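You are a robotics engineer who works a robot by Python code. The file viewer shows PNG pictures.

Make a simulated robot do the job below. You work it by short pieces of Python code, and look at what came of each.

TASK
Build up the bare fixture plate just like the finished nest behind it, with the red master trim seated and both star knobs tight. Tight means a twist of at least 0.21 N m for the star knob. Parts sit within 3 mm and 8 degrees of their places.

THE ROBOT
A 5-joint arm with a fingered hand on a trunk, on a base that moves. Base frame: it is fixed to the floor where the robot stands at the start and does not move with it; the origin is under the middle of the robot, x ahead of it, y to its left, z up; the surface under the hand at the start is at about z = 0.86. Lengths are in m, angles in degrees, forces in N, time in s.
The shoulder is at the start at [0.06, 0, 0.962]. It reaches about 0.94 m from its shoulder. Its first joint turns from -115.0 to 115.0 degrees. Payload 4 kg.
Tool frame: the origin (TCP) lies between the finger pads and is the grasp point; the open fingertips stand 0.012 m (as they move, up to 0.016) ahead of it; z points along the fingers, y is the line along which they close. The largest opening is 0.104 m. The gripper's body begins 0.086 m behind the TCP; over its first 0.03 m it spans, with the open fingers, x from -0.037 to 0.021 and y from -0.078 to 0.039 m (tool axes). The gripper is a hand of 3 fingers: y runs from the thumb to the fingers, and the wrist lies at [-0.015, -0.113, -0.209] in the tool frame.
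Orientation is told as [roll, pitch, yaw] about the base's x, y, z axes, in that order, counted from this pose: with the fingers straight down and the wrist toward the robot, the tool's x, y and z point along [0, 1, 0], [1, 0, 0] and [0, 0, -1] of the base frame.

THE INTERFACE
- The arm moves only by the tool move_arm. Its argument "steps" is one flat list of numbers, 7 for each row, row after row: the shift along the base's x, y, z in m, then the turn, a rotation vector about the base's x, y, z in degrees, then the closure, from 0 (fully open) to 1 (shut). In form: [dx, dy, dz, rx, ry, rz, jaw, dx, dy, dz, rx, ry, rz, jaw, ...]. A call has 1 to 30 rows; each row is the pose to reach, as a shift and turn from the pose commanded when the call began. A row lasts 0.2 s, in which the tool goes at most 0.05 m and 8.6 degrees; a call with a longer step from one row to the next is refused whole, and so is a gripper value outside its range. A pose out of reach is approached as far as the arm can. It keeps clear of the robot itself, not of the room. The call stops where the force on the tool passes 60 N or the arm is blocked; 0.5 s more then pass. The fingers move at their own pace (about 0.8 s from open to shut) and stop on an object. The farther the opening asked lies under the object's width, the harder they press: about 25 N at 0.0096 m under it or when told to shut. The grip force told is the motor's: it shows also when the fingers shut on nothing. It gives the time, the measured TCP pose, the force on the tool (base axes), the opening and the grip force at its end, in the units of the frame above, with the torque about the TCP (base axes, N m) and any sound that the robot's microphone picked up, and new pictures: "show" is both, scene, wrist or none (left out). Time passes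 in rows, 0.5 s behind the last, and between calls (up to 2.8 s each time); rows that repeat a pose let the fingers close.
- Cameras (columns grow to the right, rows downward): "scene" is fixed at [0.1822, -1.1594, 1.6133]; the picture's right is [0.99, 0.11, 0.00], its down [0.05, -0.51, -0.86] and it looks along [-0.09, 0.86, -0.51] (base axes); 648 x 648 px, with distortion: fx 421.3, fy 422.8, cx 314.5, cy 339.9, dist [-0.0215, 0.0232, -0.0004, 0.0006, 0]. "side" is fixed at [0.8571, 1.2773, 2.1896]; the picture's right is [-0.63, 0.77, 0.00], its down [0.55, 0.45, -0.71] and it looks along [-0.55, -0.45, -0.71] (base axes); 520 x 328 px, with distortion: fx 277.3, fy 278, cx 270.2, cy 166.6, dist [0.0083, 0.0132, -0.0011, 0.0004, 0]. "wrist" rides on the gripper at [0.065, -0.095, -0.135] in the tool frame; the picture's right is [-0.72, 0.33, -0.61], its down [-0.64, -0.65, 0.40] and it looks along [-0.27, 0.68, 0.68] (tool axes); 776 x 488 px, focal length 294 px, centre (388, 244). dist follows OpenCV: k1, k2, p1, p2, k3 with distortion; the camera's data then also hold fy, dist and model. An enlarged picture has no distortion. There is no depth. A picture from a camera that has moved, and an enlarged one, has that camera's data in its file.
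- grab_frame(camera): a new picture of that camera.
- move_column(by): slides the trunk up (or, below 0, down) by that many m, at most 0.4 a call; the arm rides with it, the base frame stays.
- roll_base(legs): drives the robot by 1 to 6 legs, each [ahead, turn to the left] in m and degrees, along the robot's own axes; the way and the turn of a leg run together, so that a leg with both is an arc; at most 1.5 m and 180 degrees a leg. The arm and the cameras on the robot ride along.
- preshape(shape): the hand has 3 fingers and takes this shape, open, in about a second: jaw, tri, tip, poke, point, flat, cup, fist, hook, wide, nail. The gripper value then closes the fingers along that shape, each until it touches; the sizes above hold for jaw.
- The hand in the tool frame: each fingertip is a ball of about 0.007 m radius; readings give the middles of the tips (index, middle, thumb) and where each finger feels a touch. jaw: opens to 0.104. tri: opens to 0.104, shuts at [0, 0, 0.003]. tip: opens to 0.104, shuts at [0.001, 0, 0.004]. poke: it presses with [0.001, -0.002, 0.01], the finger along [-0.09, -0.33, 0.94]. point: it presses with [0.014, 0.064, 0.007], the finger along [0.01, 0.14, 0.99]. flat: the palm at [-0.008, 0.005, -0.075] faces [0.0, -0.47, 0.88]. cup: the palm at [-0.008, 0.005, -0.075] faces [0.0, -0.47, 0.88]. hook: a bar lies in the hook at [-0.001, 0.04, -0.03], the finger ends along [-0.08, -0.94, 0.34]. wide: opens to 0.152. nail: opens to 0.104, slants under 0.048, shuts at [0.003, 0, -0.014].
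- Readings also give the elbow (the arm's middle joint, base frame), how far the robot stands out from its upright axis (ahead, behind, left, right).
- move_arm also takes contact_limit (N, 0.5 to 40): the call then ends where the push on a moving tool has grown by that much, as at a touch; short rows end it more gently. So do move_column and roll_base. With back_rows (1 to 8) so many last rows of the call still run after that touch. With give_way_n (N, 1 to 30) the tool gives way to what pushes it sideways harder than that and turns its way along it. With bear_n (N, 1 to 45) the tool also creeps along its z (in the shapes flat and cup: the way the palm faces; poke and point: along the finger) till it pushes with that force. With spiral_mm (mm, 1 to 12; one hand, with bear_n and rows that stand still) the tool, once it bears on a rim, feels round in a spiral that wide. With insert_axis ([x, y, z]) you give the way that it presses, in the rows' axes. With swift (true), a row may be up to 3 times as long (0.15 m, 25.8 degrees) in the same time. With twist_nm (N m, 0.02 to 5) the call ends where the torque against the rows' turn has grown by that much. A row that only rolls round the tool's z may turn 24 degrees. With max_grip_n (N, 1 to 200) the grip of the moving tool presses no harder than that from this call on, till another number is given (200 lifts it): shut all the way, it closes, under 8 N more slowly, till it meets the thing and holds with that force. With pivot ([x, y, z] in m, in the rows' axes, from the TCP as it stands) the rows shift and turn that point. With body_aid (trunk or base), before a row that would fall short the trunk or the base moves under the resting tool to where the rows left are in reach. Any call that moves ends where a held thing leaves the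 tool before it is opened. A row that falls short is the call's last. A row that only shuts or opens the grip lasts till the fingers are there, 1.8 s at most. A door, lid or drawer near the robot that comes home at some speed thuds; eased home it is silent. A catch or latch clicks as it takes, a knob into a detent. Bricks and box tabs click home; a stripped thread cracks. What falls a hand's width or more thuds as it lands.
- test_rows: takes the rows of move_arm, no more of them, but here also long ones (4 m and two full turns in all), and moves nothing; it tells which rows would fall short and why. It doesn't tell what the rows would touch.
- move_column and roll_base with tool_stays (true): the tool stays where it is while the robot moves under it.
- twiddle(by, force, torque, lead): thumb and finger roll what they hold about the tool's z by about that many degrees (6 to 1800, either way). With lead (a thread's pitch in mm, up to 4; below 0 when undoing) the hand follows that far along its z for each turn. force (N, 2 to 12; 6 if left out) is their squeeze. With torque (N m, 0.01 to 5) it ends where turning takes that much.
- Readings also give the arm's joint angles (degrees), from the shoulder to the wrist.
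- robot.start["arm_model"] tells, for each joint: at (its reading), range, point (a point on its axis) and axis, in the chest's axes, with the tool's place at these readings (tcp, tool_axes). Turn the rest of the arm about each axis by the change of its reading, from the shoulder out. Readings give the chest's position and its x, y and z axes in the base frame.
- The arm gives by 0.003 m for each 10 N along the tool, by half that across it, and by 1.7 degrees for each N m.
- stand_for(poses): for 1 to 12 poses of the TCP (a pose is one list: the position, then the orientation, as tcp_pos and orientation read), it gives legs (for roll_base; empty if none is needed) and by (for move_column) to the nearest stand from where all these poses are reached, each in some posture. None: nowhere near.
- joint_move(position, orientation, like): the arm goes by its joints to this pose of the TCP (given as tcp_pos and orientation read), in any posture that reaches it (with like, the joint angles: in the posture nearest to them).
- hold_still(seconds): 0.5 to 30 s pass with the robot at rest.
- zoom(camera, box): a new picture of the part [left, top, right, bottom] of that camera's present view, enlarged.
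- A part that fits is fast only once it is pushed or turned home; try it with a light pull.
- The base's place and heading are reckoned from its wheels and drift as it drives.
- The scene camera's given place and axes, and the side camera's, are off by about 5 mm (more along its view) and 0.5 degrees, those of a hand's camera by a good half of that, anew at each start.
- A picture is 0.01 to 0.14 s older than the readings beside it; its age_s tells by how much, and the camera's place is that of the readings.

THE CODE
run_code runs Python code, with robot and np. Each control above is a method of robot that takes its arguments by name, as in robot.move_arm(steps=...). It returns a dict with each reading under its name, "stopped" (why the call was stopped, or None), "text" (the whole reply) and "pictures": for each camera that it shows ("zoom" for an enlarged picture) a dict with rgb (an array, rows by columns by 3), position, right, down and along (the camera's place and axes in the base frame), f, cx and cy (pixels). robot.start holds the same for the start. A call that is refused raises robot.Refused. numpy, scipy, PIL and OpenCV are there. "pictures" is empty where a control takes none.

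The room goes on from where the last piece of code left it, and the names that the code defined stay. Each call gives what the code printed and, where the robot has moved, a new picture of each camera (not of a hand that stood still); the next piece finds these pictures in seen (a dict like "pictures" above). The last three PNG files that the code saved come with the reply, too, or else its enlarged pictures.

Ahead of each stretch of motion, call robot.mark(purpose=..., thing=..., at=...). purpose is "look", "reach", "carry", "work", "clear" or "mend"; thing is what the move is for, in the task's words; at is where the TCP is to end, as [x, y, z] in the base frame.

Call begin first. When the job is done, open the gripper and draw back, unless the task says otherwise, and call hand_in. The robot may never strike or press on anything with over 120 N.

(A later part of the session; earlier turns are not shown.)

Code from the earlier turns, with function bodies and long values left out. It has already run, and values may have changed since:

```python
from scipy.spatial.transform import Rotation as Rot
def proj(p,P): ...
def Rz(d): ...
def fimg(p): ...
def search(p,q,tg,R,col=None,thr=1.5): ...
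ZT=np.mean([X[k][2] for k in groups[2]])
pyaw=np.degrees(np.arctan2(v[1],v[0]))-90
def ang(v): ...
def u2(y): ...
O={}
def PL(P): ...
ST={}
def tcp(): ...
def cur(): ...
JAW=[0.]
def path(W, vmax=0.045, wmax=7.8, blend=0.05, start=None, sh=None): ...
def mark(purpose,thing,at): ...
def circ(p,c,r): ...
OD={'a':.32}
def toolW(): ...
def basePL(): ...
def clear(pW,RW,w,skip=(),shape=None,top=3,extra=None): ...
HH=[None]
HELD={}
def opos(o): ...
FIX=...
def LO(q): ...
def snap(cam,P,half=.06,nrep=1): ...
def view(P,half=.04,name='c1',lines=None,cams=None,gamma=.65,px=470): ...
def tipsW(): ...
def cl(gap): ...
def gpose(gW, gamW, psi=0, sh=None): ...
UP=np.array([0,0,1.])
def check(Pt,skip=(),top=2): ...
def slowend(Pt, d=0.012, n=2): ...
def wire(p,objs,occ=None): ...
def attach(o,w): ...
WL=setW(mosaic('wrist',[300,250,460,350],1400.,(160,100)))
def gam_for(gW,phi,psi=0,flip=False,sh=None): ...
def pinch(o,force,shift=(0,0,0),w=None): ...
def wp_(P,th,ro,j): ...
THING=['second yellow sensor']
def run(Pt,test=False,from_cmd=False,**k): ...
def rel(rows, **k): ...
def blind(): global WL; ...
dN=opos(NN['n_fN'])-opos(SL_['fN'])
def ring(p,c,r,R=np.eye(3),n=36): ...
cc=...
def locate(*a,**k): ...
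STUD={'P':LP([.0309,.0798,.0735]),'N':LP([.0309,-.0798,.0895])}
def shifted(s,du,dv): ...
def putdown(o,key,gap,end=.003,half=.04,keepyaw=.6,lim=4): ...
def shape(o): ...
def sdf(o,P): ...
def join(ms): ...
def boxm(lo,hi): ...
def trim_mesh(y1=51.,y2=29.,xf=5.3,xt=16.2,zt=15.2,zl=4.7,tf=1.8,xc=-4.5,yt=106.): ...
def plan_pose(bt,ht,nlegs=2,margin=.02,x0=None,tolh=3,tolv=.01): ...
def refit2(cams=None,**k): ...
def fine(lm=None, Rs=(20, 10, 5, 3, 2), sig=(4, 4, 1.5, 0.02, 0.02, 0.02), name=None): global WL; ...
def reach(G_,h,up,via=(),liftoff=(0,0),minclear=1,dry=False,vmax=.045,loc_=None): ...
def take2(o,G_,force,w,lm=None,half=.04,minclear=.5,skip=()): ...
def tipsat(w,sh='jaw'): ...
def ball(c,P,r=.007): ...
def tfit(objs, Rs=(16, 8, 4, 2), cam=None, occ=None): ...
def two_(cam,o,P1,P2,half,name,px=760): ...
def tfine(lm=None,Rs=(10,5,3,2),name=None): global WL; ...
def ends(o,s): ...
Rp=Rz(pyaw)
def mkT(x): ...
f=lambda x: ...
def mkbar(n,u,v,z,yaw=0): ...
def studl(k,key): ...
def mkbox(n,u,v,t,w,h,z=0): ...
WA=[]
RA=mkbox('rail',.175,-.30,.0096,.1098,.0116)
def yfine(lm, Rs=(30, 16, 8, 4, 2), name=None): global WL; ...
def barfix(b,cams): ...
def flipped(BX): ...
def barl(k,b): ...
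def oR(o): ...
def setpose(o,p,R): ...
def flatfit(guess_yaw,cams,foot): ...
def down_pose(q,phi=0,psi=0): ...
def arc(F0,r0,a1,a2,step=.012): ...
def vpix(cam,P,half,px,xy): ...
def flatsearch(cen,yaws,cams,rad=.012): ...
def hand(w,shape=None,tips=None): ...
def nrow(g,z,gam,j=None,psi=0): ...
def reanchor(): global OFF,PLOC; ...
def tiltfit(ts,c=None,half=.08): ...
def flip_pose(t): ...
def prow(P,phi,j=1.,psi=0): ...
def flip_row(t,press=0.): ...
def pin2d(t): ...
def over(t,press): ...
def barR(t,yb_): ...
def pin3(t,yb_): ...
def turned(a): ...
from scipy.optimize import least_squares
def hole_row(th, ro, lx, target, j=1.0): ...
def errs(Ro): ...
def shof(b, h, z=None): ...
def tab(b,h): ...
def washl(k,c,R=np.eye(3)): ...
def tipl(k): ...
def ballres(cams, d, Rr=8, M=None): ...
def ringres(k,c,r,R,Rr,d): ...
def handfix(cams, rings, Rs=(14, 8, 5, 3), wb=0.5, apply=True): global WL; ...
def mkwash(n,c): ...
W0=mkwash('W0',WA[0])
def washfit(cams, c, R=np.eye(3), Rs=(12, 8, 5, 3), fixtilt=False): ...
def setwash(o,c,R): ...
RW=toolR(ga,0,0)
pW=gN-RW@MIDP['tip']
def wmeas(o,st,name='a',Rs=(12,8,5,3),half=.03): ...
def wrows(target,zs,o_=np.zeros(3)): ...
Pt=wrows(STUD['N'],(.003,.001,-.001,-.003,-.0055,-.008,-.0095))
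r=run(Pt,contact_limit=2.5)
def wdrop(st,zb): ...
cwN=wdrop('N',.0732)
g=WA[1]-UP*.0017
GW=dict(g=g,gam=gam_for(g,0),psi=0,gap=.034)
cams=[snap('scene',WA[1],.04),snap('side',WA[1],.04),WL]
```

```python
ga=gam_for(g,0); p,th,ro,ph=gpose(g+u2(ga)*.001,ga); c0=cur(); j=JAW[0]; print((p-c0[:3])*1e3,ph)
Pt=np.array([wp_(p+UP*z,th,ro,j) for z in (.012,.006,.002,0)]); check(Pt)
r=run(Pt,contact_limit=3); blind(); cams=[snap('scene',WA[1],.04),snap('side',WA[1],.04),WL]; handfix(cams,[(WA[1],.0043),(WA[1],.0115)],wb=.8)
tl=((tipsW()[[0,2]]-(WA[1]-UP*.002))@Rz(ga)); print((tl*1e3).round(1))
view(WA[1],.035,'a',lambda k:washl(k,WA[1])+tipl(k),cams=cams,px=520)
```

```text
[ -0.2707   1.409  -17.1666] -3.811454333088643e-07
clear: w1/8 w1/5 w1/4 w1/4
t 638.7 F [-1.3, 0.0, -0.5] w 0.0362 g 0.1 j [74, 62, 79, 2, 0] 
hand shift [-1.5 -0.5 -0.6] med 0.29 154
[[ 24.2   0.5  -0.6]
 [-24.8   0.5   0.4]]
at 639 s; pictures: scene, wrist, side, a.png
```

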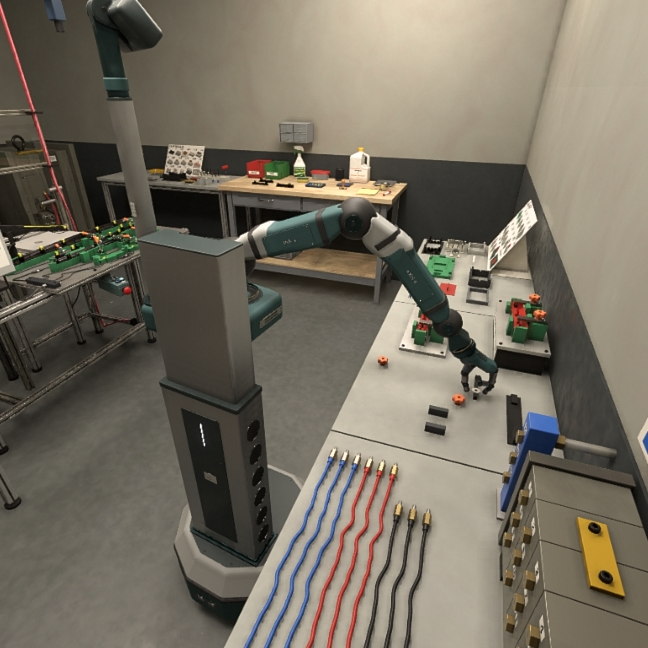

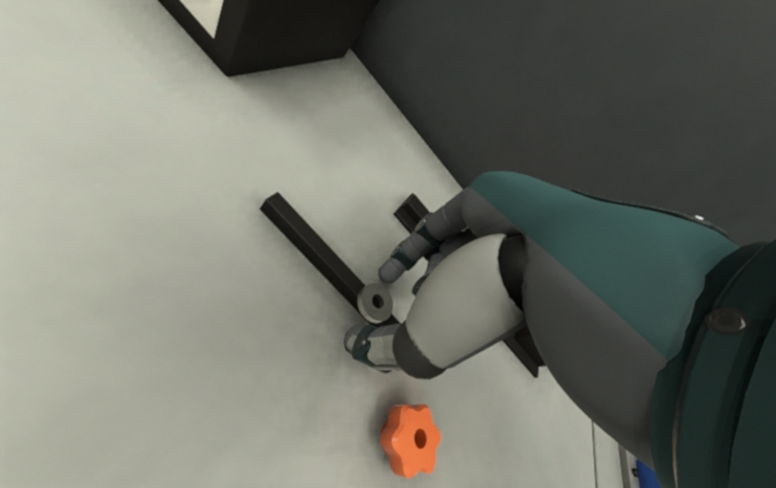

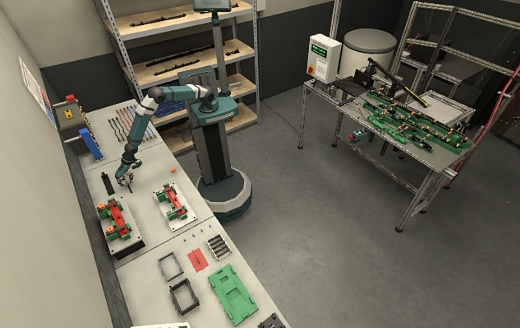

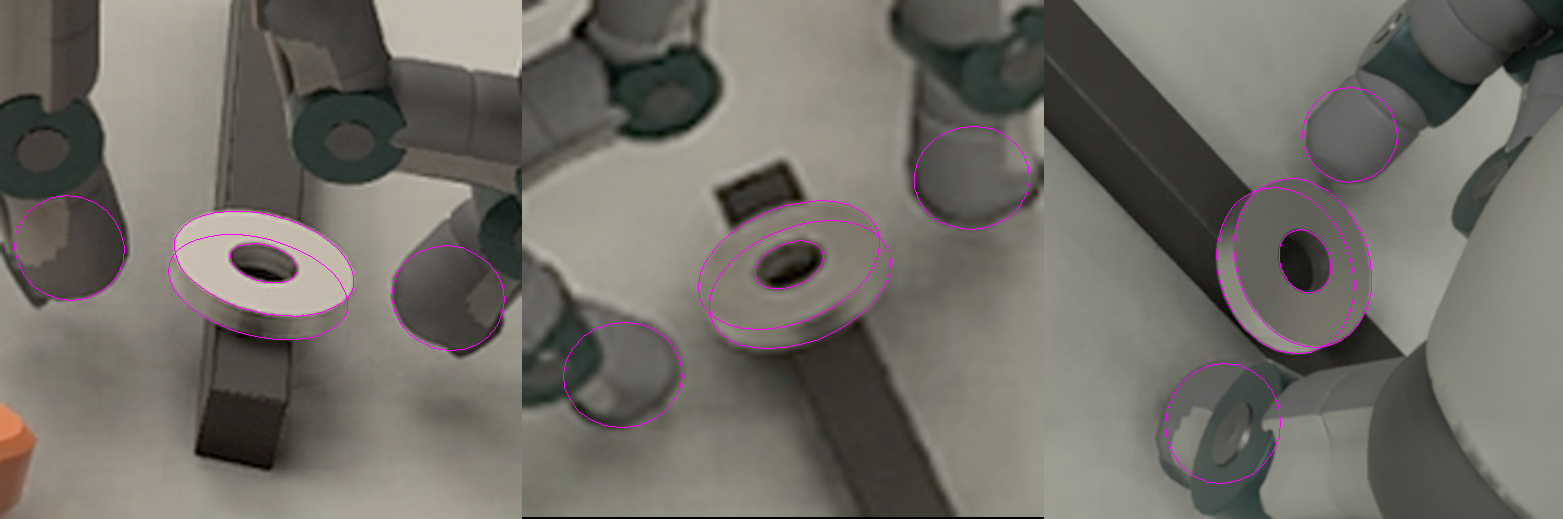

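```python
sh=Rz(ga-OD['a'])@np.array([.0007,-.0001,-.0002]); FIX.pop('w1'); W1=mkwash('W1',WA[1]); W1.update(k='box',t=.023,w=.023,col=None)
r=pinch(W1,6,sh,w=.023); blind(); cams=[snap('scene',WA[1],.04),snap('side',WA[1],.04),WL]; cw,Rw=washfit(cams[:2],WA[1])
handfix(cams,[(cw,.0043),(cw,.0115)],wb=.3); print(((tipsW()[[0,2]]-(cw-UP*.002))@Rz(ga)*1e3).round(1)); setwash(W1,cw,Rw); attach(W1,.019)
view(WA[1],.03,'a',lambda k:washl(k,cw,Rw),cams=cams,px=480)
c0=cur(); w1=hole_row(c0[3],c0[4],np.zeros(3),STUD['P']+UP*.006)[0]; p=np.array(w1[:3]); print(errs(hole_row(c0[3],c0[4],np.zeros(3),STUD['P']+UP*.006)[1]))
s0=np.r_[c0[:3]+UP*.005,c0[3:],1]
Pt=np.r_[[s0],slowend(path([wp_(c0[:3]+UP*.05,*c0[3:],1),wp_(LO([.075,-.15,.125]),*c0[3:],1),wp_(p+UP*.035,*c0[3:],1),w1],vmax=.045,blend=.04,start=s0))]; check(Pt); print(len(Pt))
```

```text
t 641.2 F [0.3, -0.2, 1.0] w 0.0185 g 5.8 j [74, 63, 79, 2, 0] 
    tips [[0.0013, 0.0158, 0.0038], [-0.0091, -0.0039, -0.0548], [0.0017, -0.0174, 0.0037]]
washer [ 0.1744 -0.3299  0.0157] lean u,v [ 1.4 -0. ] med 0.1 187
hand shift [-0.7 -0.1  0.4] med 0.34 143
[[ 16.9   1.1  -1. ]
 [-16.3   1.5  -0.9]]
[-1.3031  0.3614 49.7738]
clear: rail/5 rail/26 rail/52 rail/66 nplate/84 plate/95 CH/68 studN/44 studN/25 studN/44 G1/50 studP/37 studP/17 studP/10 studP/7
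15
at 641 s; pictures: scene, wrist, side, a.png
```

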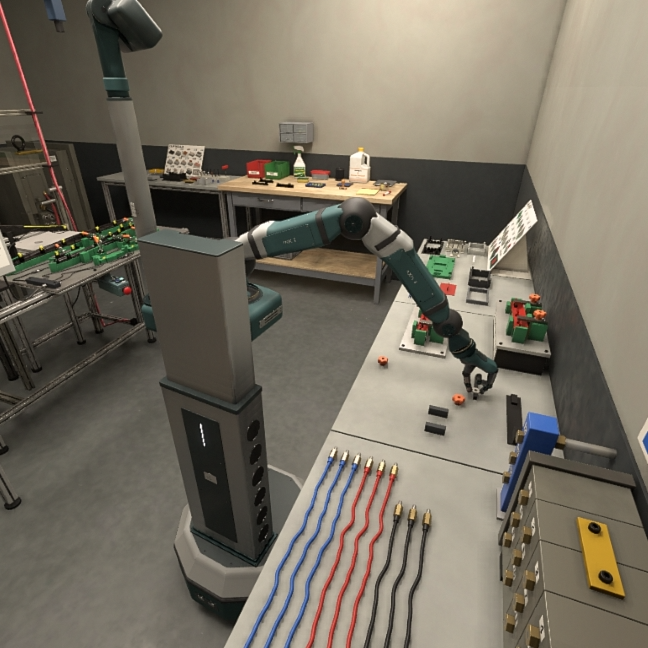

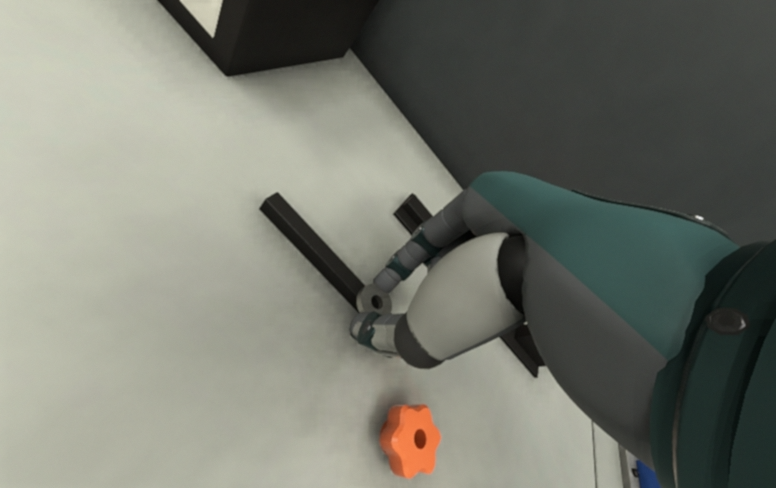

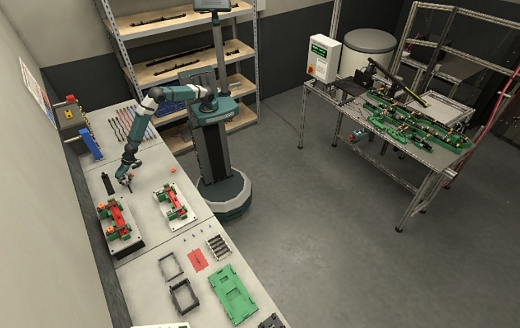

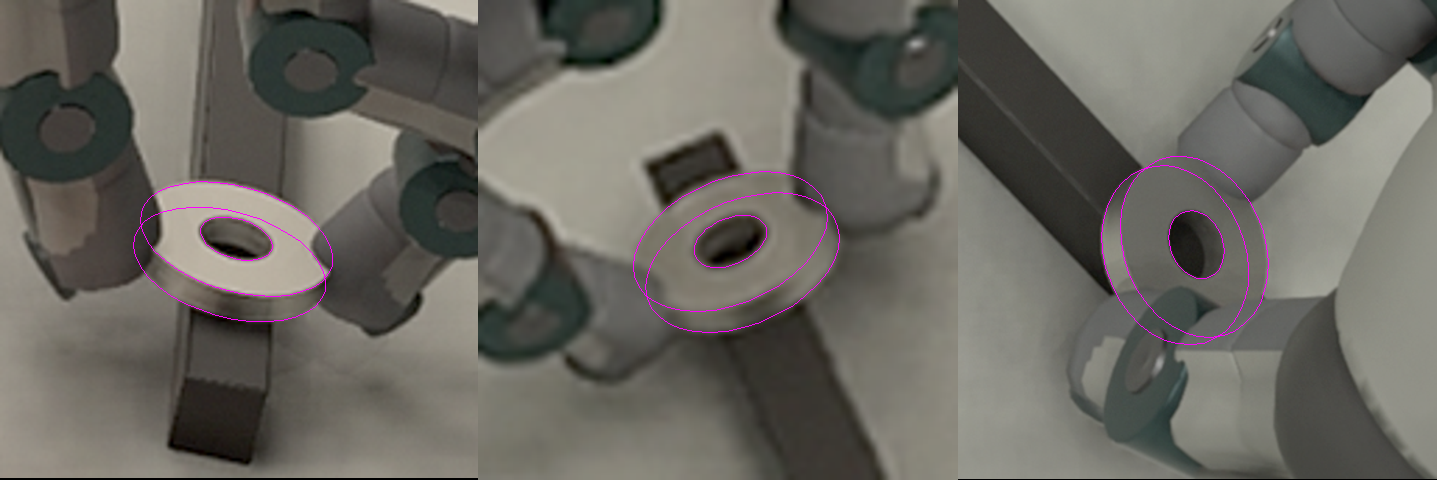

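```python
mark('carry','washer',p-UP*.015); r=run(Pt); locate(False,Rs=(16,8,4,2)); wmeas(W1,'P',Rs=(20,12,8,5,3))
```

```text
t 644.6 F [0.6, -0.6, 1.0] w 0.0184 g 5.7 j [39, 65, 60, 18, 0] 
tool corr [-0.1 -0.2  1.5] [ 0.71 -0.22 -0.05] dz 0.8 base [-0.5031 -0.5138] 83.41
washer [0.0316 0.0801 0.0838] lean u,v [1.6 1.1] med 0.22 192
bottom off stud tip [0.6 0.2 6.3]
at 645 s; pictures: scene, wrist, side, c0.png, a.png
```

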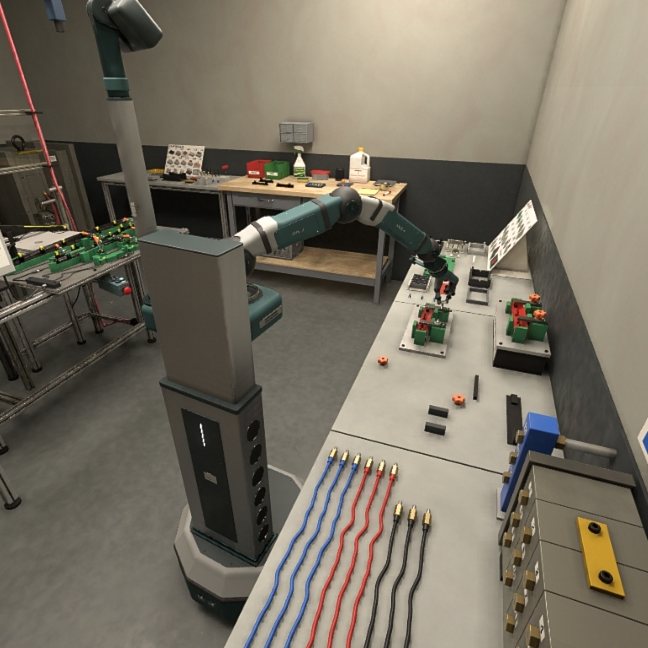

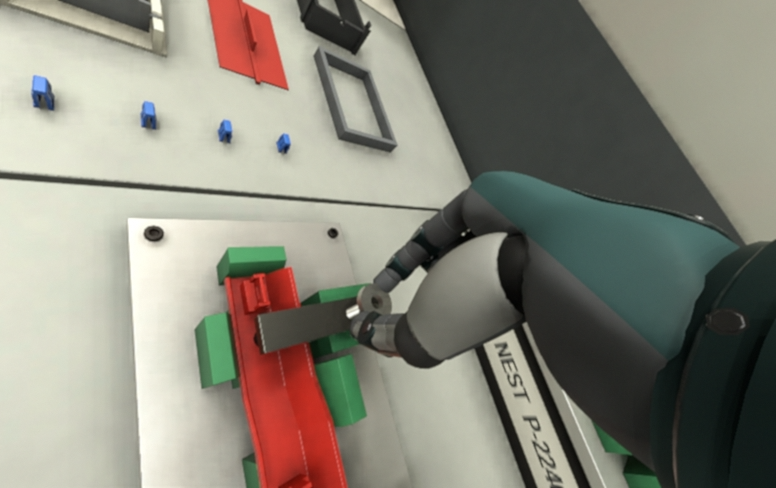

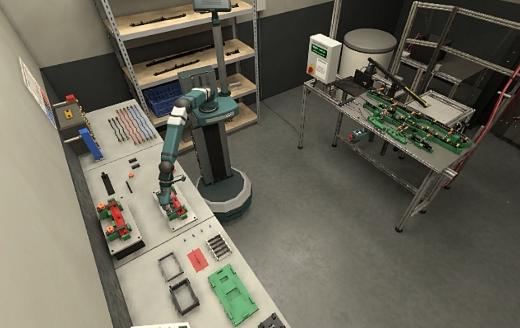

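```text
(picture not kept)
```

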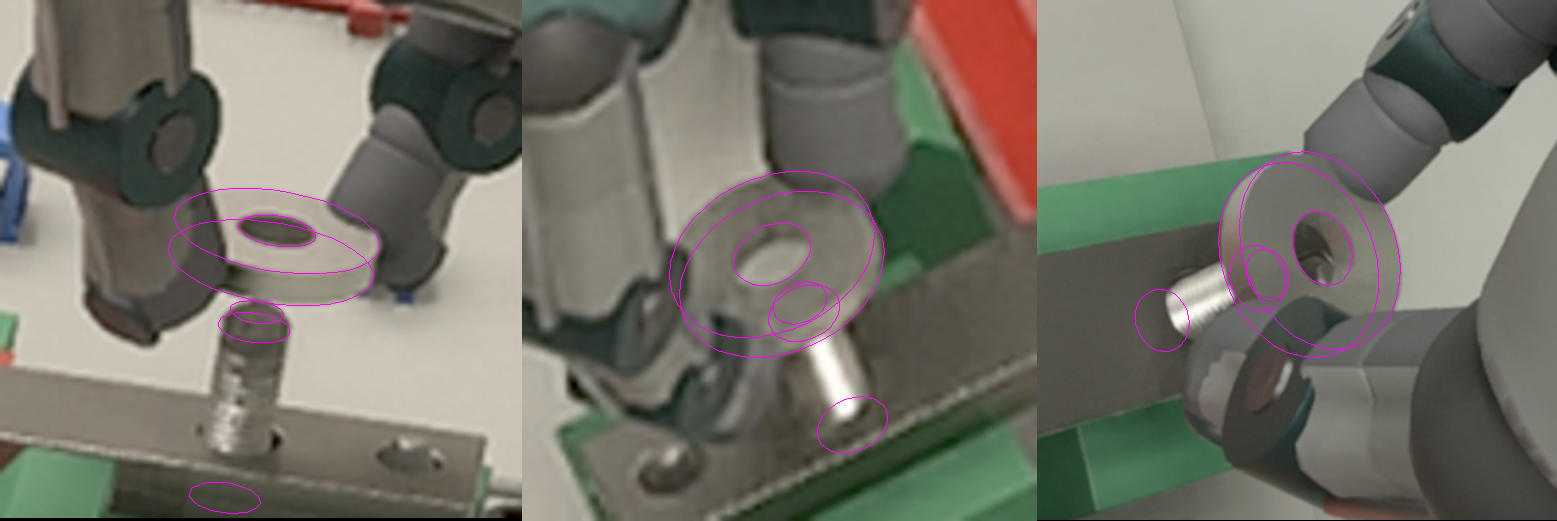

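```python
Pt=wrows(STUD['P'],(.004,.0015,-.001,-.003,-.0055,-.0075,-.009)); check(Pt,skip=('studP',)); r=run(Pt,contact_limit=2.5); print(np.array(r['wrist_force'])@Rz(pyaw-OD['a'])); wmeas(W1,'P')
```

```text
clear: G1/13 G1/11 G1/10 G1/8 B1/6 B1/4 B1/3
t 646.3 F [0.0, -0.5, 1.1] w 0.0184 g 5.9 j [39, 67, 59, 17, 0] 
[ 0.1742 -0.4687  1.1   ]
washer [0.0317 0.0793 0.0677] lean u,v [0.9 0.6] med 0.33 188
bottom off stud tip [ 0.8 -0.5 -9.8]
at 646 s; pictures: scene, wrist, side, a.png
```

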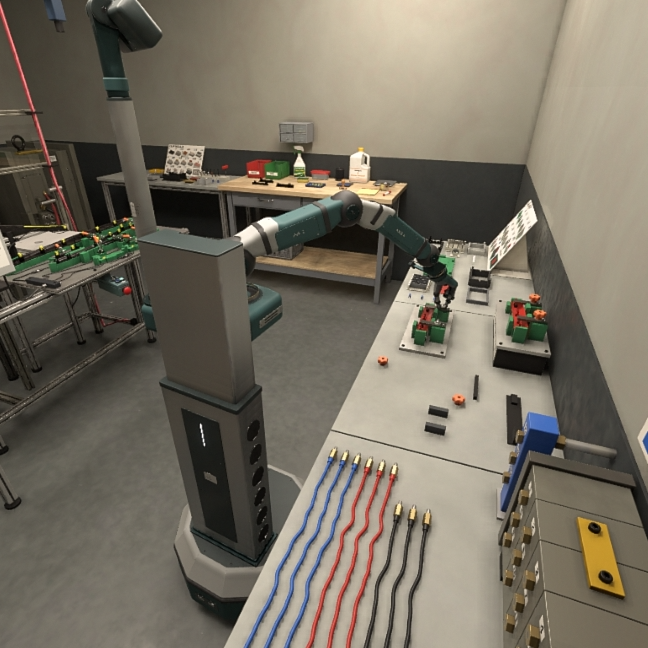

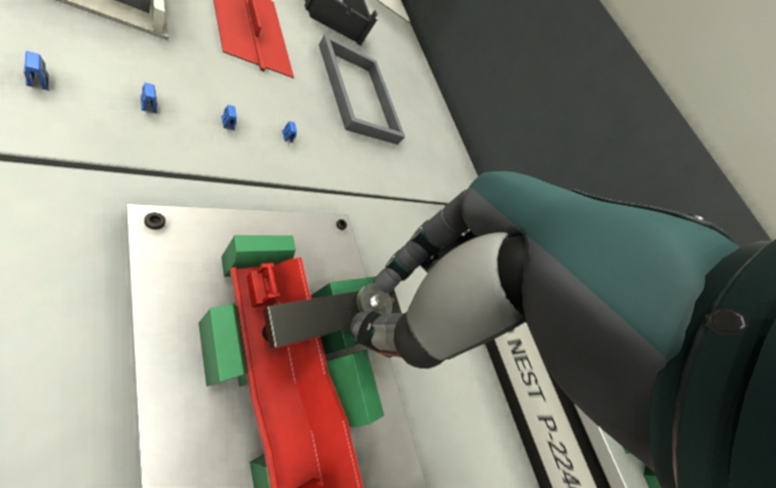

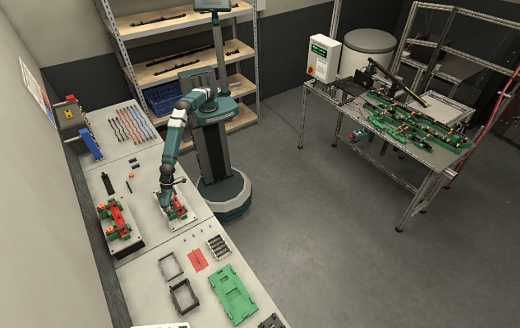

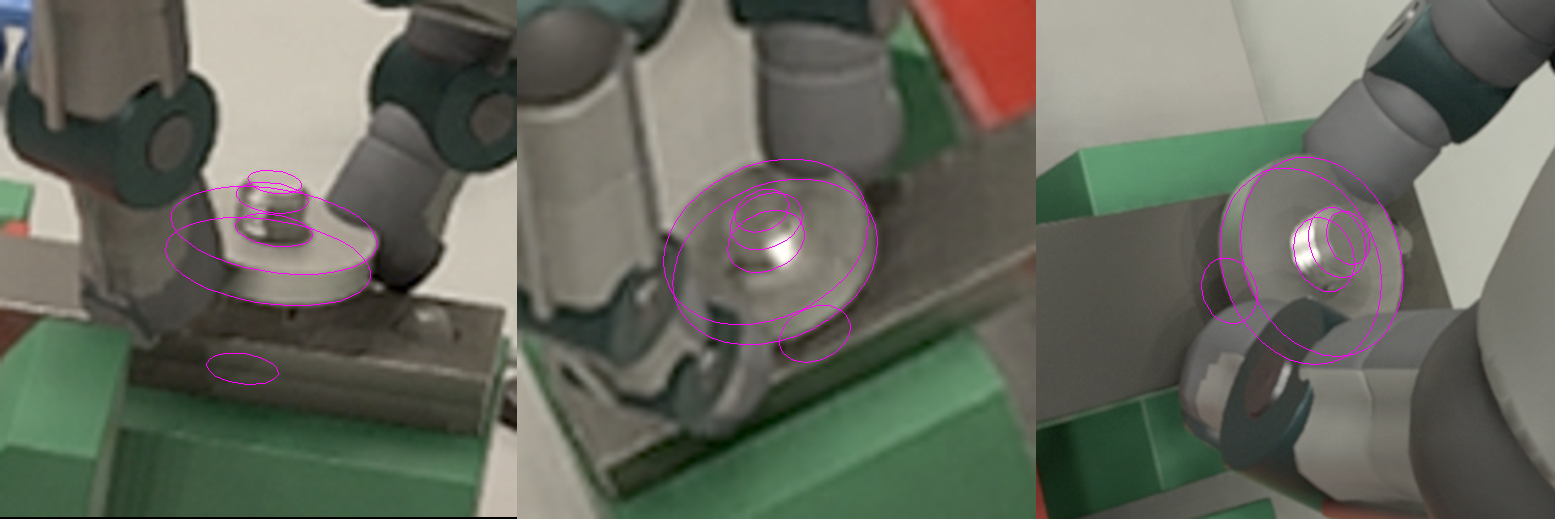

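```python
pW,RW=toolW(); cc=clear(pW+UP*.0005,RW,.037,('W1','studP'),top=3); print(cc); assert cc[0][0]>1.5
cwP=wdrop('P',.0572); FIX['wP']=dict(n='wP',k='cyl',x=cwP[0],y=cwP[1],z=cwP[2]-.004,r=.0115,h=.004)
KC=[np.array([FIX[k]['x'],FIX[k]['y'],ZT+.022]) for k in('K1','K2')]
nm=[]
for i,c in enumerate(KC):
    cams=[snap('scene',c-UP*.01,.03,2),snap('side',c-UP*.01,.03,2)]; view(c-UP*.01,.027,'k%d'%i,None,cams=cams,px=600)
```

```text
[(-0.4, 'G1', 41), (5.3, 'B1', 0), (10.6, 'CL', 0)]
Traceback (most recent call last):
  File "code312", line 1, in <module>
    pW,RW=toolW(); cc=clear(pW+UP*.0005,RW,.037,('W1','studP'),top=3); print(cc); assert cc[0][0]>1.5
                                                                                         ^^^^^^^^^^^^
AssertionError
at 646 s; pictures: none, as the robot has not moved
```

```python
for gp in (.019,.025,.027,.029,.031): print(gp,clear(pW+UP*.001,RW,gp,('W1','studP'),top=2),clear(pW+UP*.001+RW[:,1]*.001,RW,gp,('W1','studP'),top=1))
print(PL(opos(O['G1'])),O['G1'], PL(tipsW()[2]))
```

```text
0.019 [(3.4, 'B1', 0), (5.3, 'G1', 41)] [(3.5, 'B1', 0)]
0.025 [(3.4, 'G1', 41), (3.8, 'B1', 0)] [(4.0, 'G1', 41)]
0.027 [(2.8, 'G1', 41), (4.1, 'B1', 0)] [(3.4, 'G1', 41)]
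0.029 [(2.2, 'G1', 41), (4.3, 'B1', 0)] [(2.8, 'G1', 41)]
0.031 [(1.6, 'G1', 41), (4.6, 'B1', 0)] [(2.2, 'G1', 41)]
[0.0122 0.0394 0.012 ] {'n': 'G1', 'k': 'guide', 'x': np.float64(0.47865259211371636), 'y': np.float64(0.22942619627143973), 'z': np.float64(0.8727786966316282), 'yaw': 165.41343344979649, 't': 0.0138, 'w': 0.0337, 'h': 0.051500000000000004, 'cx': 0.004, 'cz': 0.0067, 'rx': 0, 'ry': 0} [0.0175 0.069  0.0665]
at 646 s; pictures: none, as the robot has not moved
```

```python
mark('clear','washer',tcp()[0]+UP*.04); r=rel([(0,.0002,.001,cl(.026))]*2); HELD.clear(); blind(); c=STUD['P'].copy(); c[2]=ZT+.0572+.004
cams=[snap('scene',c,.035),snap('side',c,.035),WL]; cwP,Rw=washfit(cams[:2],c,Rs=(8,5,3)); view(c,.03,'a',lambda k:washl(k,cwP,Rw),cams=cams,px=480)
FIX['wP']=dict(n='wP',k='cyl',x=cwP[0],y=cwP[1],z=cwP[2]-.004,r=.0115,h=.004)
KC=[np.array([FIX[k]['x'],FIX[k]['y'],ZT+.022]) for k in('K1','K2')]
for i,c in enumerate(KC):
    cams=[snap('scene',c-UP*.01,.03,2),snap('side',c-UP*.01,.03,2)]; view(c-UP*.01,.027,'k%d'%i,None,cams=cams,px=600)
```

```text
t 647.2 F [-0.5, -0.3, 0.3] w 0.0234 g 0.0 j [39, 67, 59, 17, 0] 
washer [0.0312 0.08   0.0616] lean u,v [-0.2  0. ] med 0.32 187
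at 647 s; pictures: scene, wrist, side, a.png, k0.png, k1.png
```

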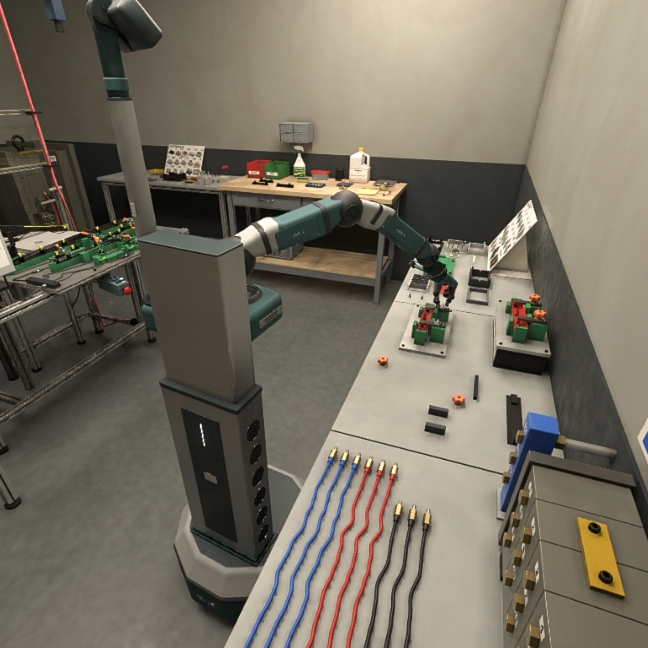

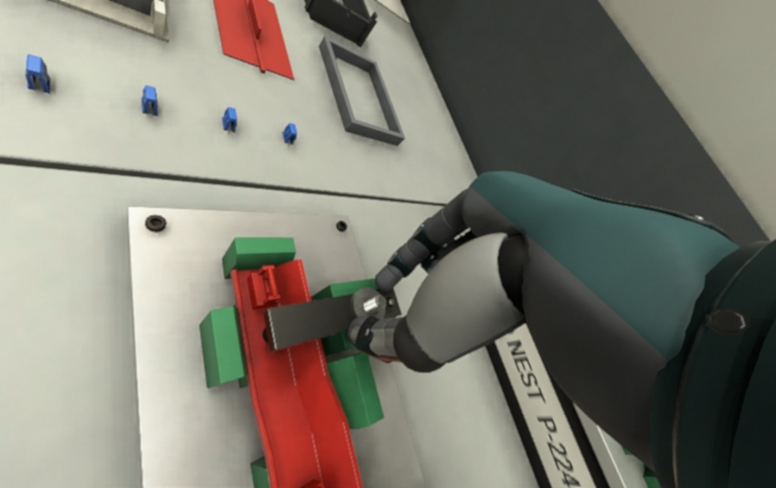

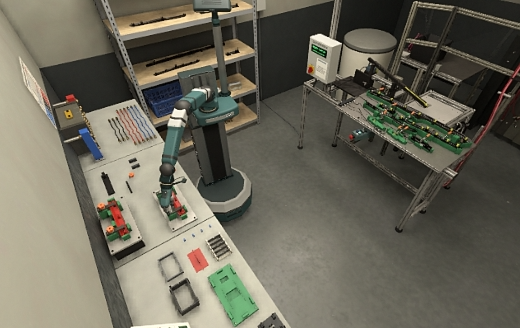

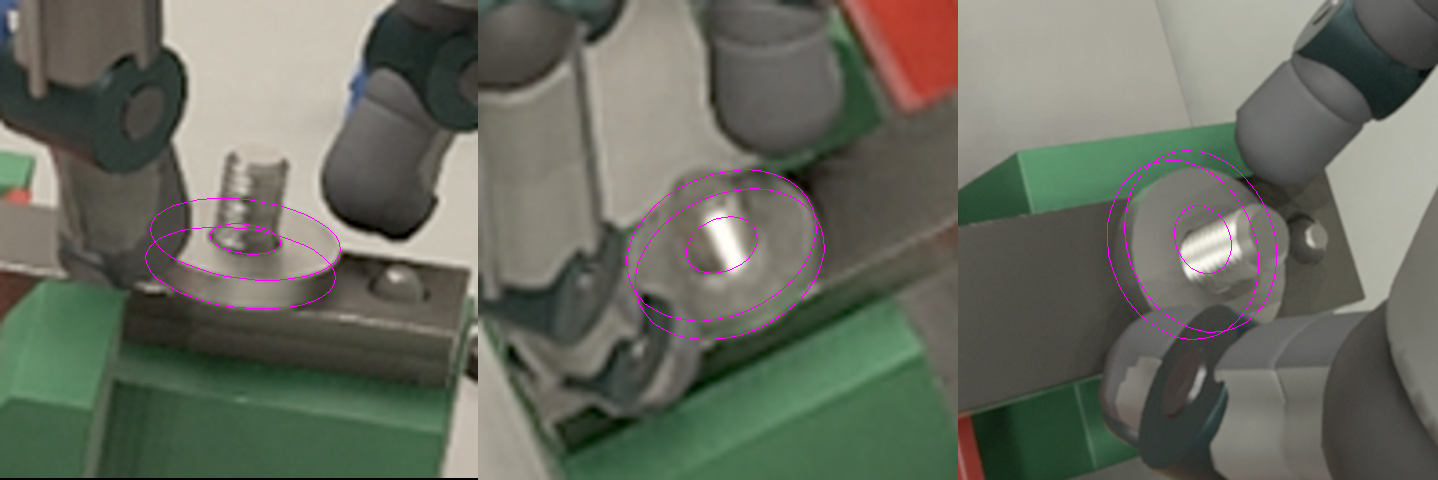

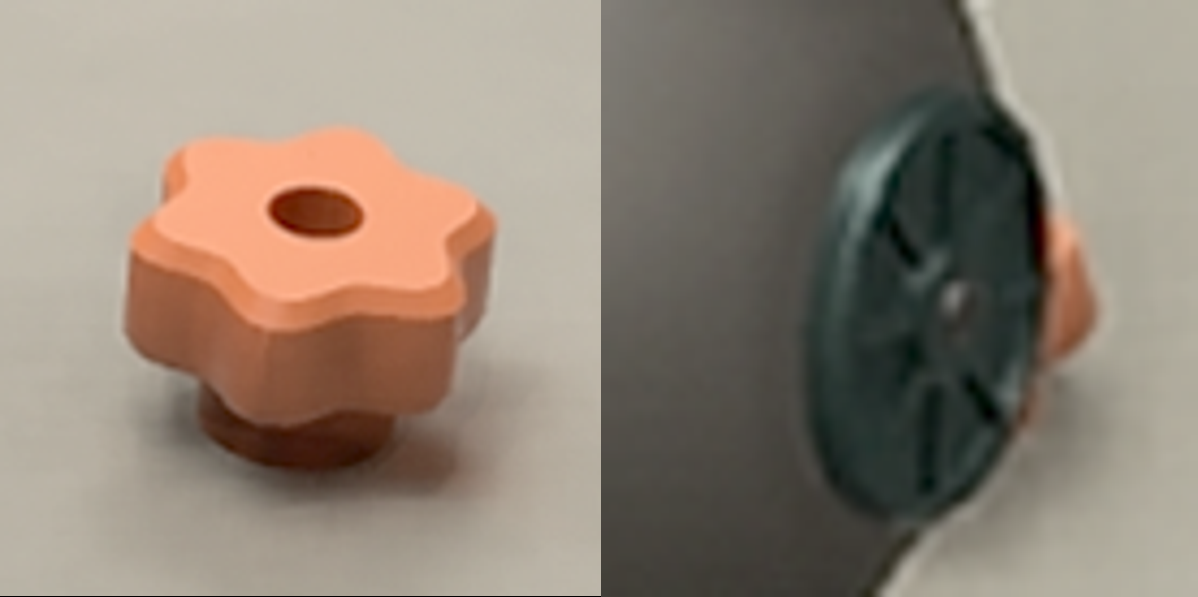

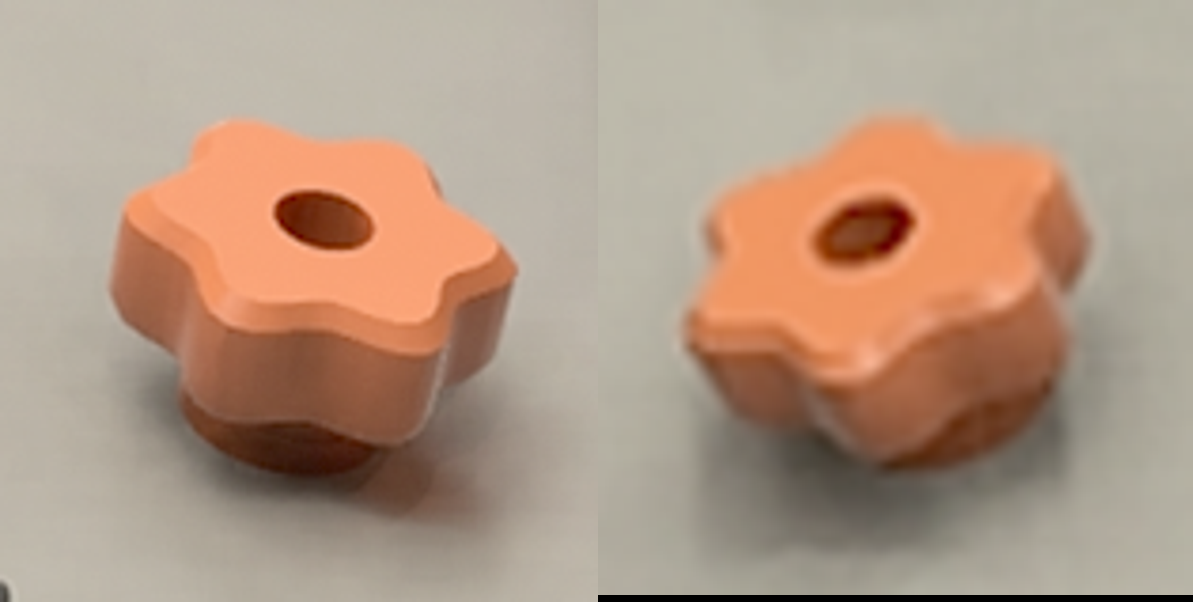

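```python
KS=dict(ro=.017,ri=.0137,ch=.0015,hl=.0122,rb=.009,H=.022,rh=.0043)
def kcurves(c,R,S=None,step=5):
    # c: top centre; curves of the knob, with outward normals for a visibility test
    S=S or KS; t=np.radians(np.arange(0,360,step)); out=[]
    def cv(f,z):
        P=lambda t:c+np.c_[f(t)*np.cos(t),f(t)*np.sin(t),z+0*t]@R.T
        return P(t),P(t+.005)
    st=lambda t:(S['ro']+S['ri'])/2+(S['ro']-S['ri'])/2*np.cos(6*t)
    return dict(hole=cv(lambda t:S['rh']+0*t,0),top=cv(lambda t:st(t)-S['ch'],0),sh=cv(st,-S['ch']),low=cv(st,-S['hl']),boss=cv(lambda t:S['rb']+0*t,-S['H']))
def knobl(k,c,R,keys=('hole','top','sh','low','boss')):
    C=kcurves(c,R); return [proj(k,np.r_[C[n][0],C[n][0][:1]]) for n in keys]
def knobfit(cams,c,R,Rs=(12,8,5,3),shape_=False,tilt=False,fixz=False,quiet=False,keys=('hole','top','sh','low')):
    names=['ro','ri','ch','hl','rh']; x=np.r_[c*1e3,0,0,0,[KS[n]*1e3 for n in names]]; x0=x.copy()
    pr=np.r_[.02,.02,50 if fixz else .02,[.1 if tilt else 50]*2,.01,[.05 if shape_ else 100]*5]
    def mk(x): return x[:3]*1e-3,Rot.from_rotvec(np.radians(x[3:6])).as_matrix()@R,dict(KS,**{n:v*1e-3 for n,v in zip(names,x[6:])})
    for Rr in Rs:
        c_,R_,S_=mk(x); C=kcurves(c_,R_,S_); M=[]
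        for p in cams:
            fimg(p); vd=p['position']-c_; vd=vd-R_[:,2]*(vd@R_[:,2]); vd/=np.linalg.norm(vd)
            for n in keys:
                P,P2=C[n]; q=proj(p,P); tg=proj(p,P2)-q; tg/=np.linalg.norm(tg,axis=1)[:,None]; m,nn,ok=search(p,q,tg,Rr,None,1.5)
                rad=P-c_; rad-=np.outer(rad@R_[:,2],R_[:,2]); fr=rad@vd/np.linalg.norm(rad,axis=1)
                if n=='low': ok=ok&(fr>.3)
                if n=='sh': ok=ok&(fr>0)
                if n=='boss': ok=ok&(fr>.5)
                M.append((p,n,ok,m,nn))
        def f(x):
            C=kcurves(*mk(x)); return np.concatenate([(2 if n=='hole' else 1)*((proj(p,C[n][0])-m)*nn).sum(1)[ok] for p,n,ok,m,nn in M]+[(x-x0)*pr])
        r_=least_squares(f,x,loss='cauchy',f_scale=max(.7,Rr/6)); x=r_.x
    c_,R_,S_=mk(x); sc=int((abs(r_.fun)<.8).sum())
    if not quiet: print('knob',PL(c_),'lobe',round((ang(R_[:,0])-pyaw)%60,1),'lean',np.degrees(R_[:,2]@Rp)[:2].round(1),'med',np.median(abs(r_.fun)).round(2),sc,len(r_.fun),{k:round(v*1e3,1) for k,v in S_.items()} if shape_ else '')
    return c_,R_,S_,sc
def knobsearch(cams,c,R=np.eye(3),**k):
    b=max((knobfit(cams,c,R@Rz(a),quiet=True,**k) for a in (0,15,30,45)),key=lambda r:r[3]); k['Rs']=(4,3); return knobfit(cams,b[0],b[1],**k)
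c2,R2_,S_,_=knobsearch(cams,KC[1]); c2,R2_,S_,_=knobfit(cams,c2,R2_,Rs=(6,4,3,2),shape_=True); KS.update(S_); KS['H']=c2[2]-ZT
view(c2-UP*.01,.027,'k1',lambda k:knobl(k,c2,R2_),cams=cams,px=600)
for st in 'NP':
    c=STUD[st]+dN; cn=[snap('scene',c,.04,2),snap('side',c,.04,2)]; view(c,.035,'n'+st,lambda k:[ring(k,c,.003)],cams=cn,px=560)
```

```text
knob [ 0.1316 -0.3876  0.0217] lobe 6.3 lean [ 0. -0.] med 0.25 373 418 
knob [ 0.1316 -0.3876  0.0217] lobe 6.4 lean [ 0. -0.] med 0.17 391 418 {'ro': np.float64(16.8), 'ri': np.float64(13.6), 'ch': np.float64(1.9), 'hl': np.float64(12.1), 'rb': 9.0, 'H': 22.0, 'rh': np.float64(4.2)}
at 647 s; pictures: k1.png, nN.png, nP.png
```

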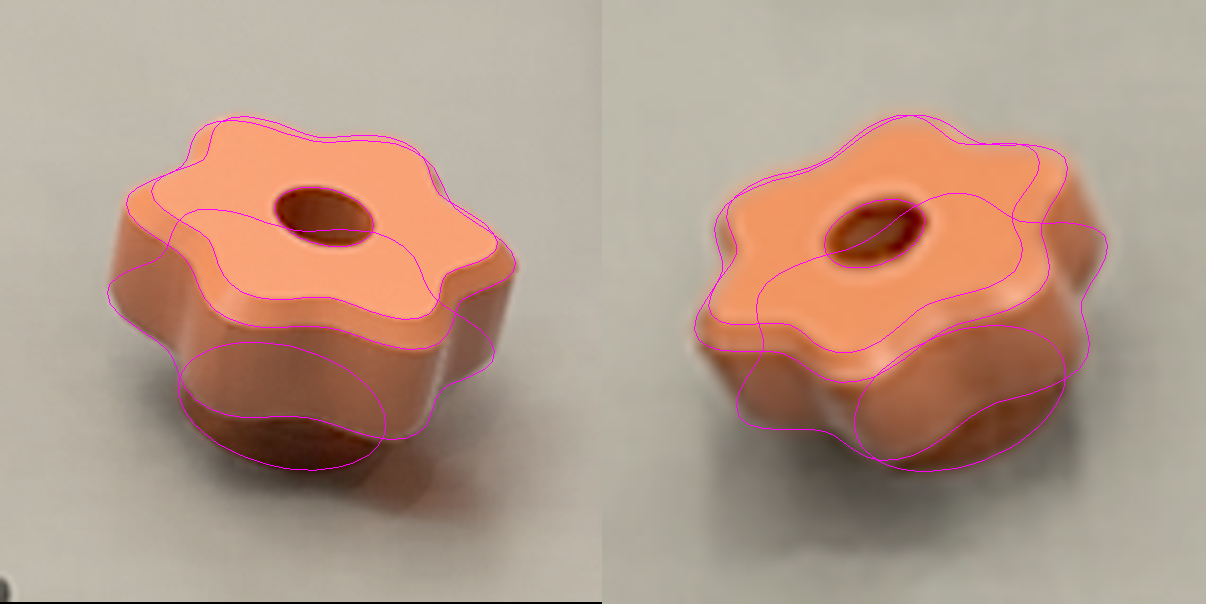

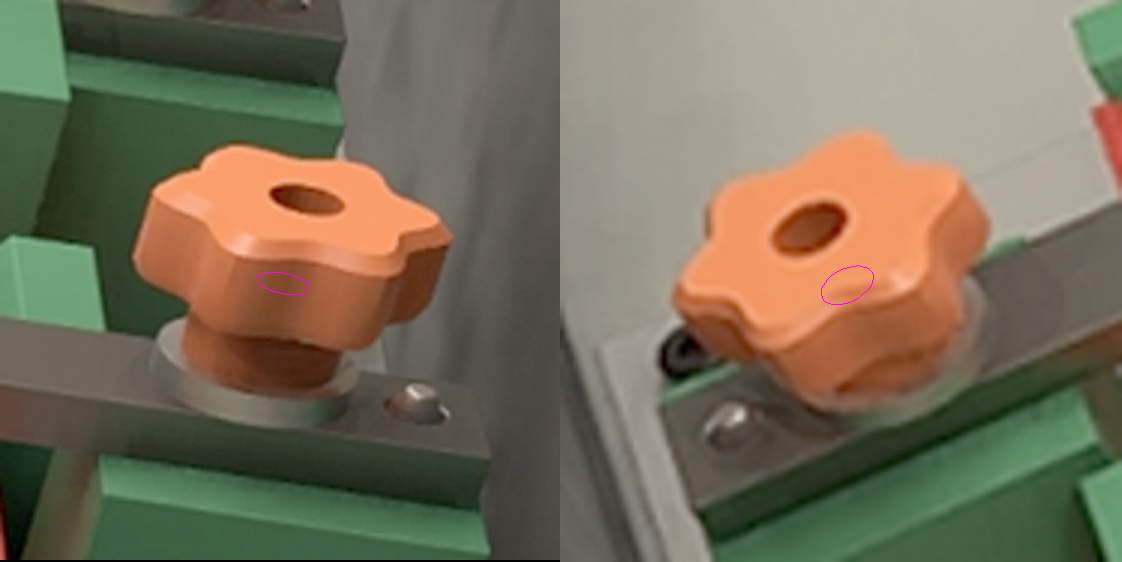

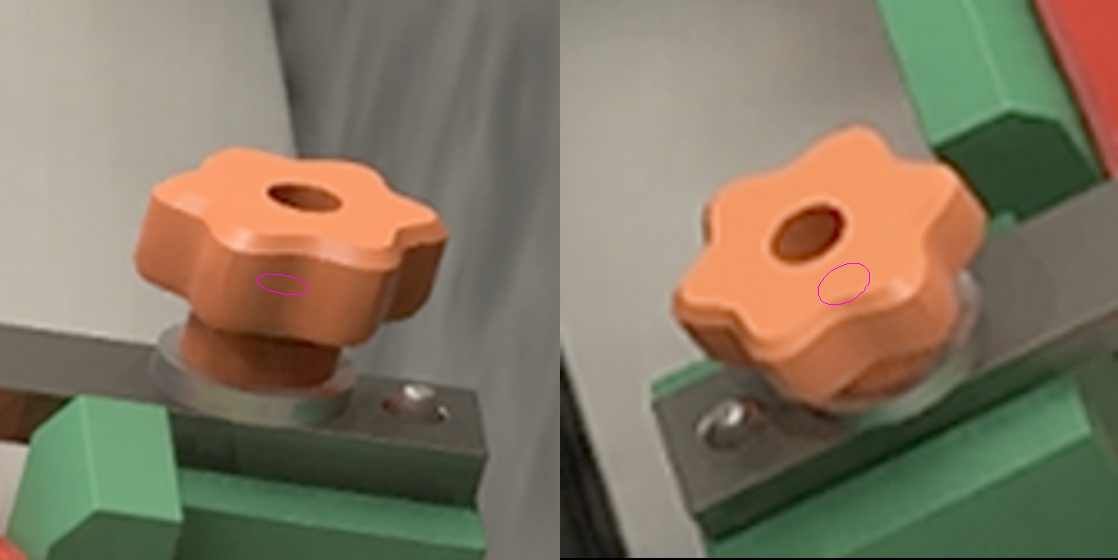

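```python
cams=[snap('scene',KC[0]-UP*.01,.03,2)]; KC[0][2]=c2[2]; c1,R1_,_,_=knobsearch(cams,KC[0],fixz=True)
view(c1-UP*.01,.027,'k0',lambda k:knobl(k,c1,R1_),cams=cams,px=500)
for st in 'NP':
    c=STUD[st]+dN+UP*.01; cn=[snap('scene',c,.04,2),snap('side',c,.04,2)]; cc,RR,_,_=knobsearch(cn,c,Rs=(16,10,6,4,3)); print('top over stud tip',((cc-STUD[st]-dN)@Rp*1e3).round(1))
tab(*basePL())
print(ST["joints allow a turn about the tool's z of"])
```

```text
knob [-0.1062 -0.2716  0.0217] lobe 29.3 lean [ 0. -0.] med 0.13 215 220 
knob [ 0.321  -0.0803  0.1698] lobe 0.1 lean [ 0. -0.] med 0.16 378 416 
top over stud tip [-0.3  0.2 11.5]
knob [0.321  0.0794 0.1539] lobe 59.8 lean [-0. -0.] med 0.14 380 422 
top over stud tip [-0.3  0.4 11.6]
[-0.503 -0.514] 83.40854436791034 bc 0.027
   wA g14 L0.598 j[69, 65, 74, 4, 0]
   wB g9 L0.585 j[74, 63, 78, 2, 0]
   K1 g23 L0.343 j[60, 43, 134, -34, 0]
   K2 g5 L0.534 j[79, 57, 92, -6, 0]
   N g34 L0.536 j[49, 48, 92, 3, 0]
   P g44 L0.641 j[39, 66, 59, 18, 0]
[0.0, 0.0]
at 647 s; pictures: k0.png
```

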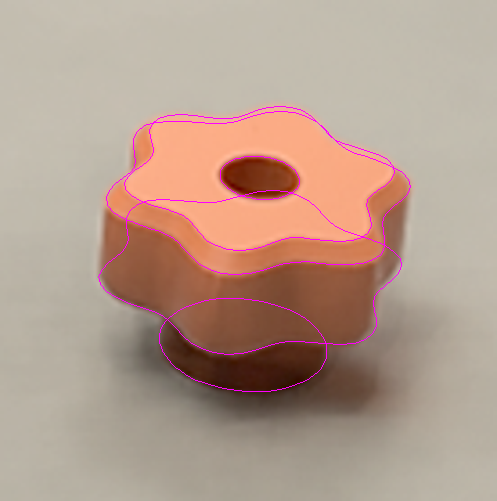

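```python
THING[0]='star knob'; KN={'K1':[c1,R1_],'K2':[c2,R2_]}
for k in KN: FIX[k].update(x=KN[k][0][0],y=KN[k][0][1])
g=c1-UP*.007; GK=dict(g=g,gam=gam_for(g,0),psi=0,gap=.046)
reach(GK,.024,.05,via=[([-.03,-.1,.135],.6)],dry=True)
reach(GK,.024,.05,via=[([-.03,-.1,.135],.6)],loc_=blind)
def handfixk(cams,c,R,Rs=(24,14,8,5,3),wb=.8,apply=True):
    # translation of the hand from the knob in the hand camera and the fingertips in the fixed ones
    global WL
    d=np.zeros(3); C=kcurves(c,R); fimg(WL)
    for Rr in Rs:
        B=ballres(cams[:2],d,Rr); G=[]
        for n in ('hole','top'):
            P,P2=C[n]; q=proj(WL,P-d); tg=proj(WL,P2-d)-q; tg/=np.linalg.norm(tg,axis=1)[:,None]; m,nn,ok=search(WL,q,tg,Rr,None,1.5); G.append((P[ok],m[ok],nn[ok],2 if n=='hole' else .7))
        f=lambda x:np.concatenate([wb*((circ(k,t+x*1e-3,.007)[:-1]-m)*n).sum(1)[ok] for k,t,ok,m,n in B]+[w*((proj(WL,P-x*1e-3)-m)*n).sum(1) for P,m,n,w in G]+[x*.1])
        r_=least_squares(f,d*1e3,loss='cauchy',f_scale=max(Rr/5,.6)); d=r_.x*1e-3
    print('hand shift',(d@Rp*1e3).round(1),'med',np.median(abs(r_.fun)).round(2),len(r_.fun))
    if apply: OD['t']=OD['t']+d; WL['position']=WL['position']+d; HH[0]=(HH[0][0]+d,*HH[0][1:])
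    return d
cams=[snap('scene',c1,.05),snap('side',c1,.05),WL]; handfixk(cams,c1,R1_)
print(((tipsW()[[0,2]]-g)@Rz(GK['gam'])*1e3).round(1)); view(c1,.042,'a',lambda k:knobl(k,c1,R1_,('hole','top','low'))+tipl(k),cams=cams,px=540)
```

```text
lean -0.0
clear: G1/4 studP/19 studP/40 G1/52 B2/50 studN/46 B2/47 G7/48 G7/56 K1/71 K1/55 K1/25 K1/17 K1/14
lean -0.0
clear: G1/4 studP/19 studP/40 G1/52 B2/50 studN/46 B2/47 G7/48 G7/56 K1/71 K1/55 K1/25 K1/17 K1/14
t 650.5 F [0.3, 0.2, 0.7] w 0.043 g 0.0 j [60, 39, 135, -31, 0] 
hand shift [-0.1  1.3 -1.9] med 0.35 194
[[ 31.3   2.4  21.2]
 [-28.8   2.3  21.2]]
at 650 s; pictures: scene, wrist, side, a.png
```

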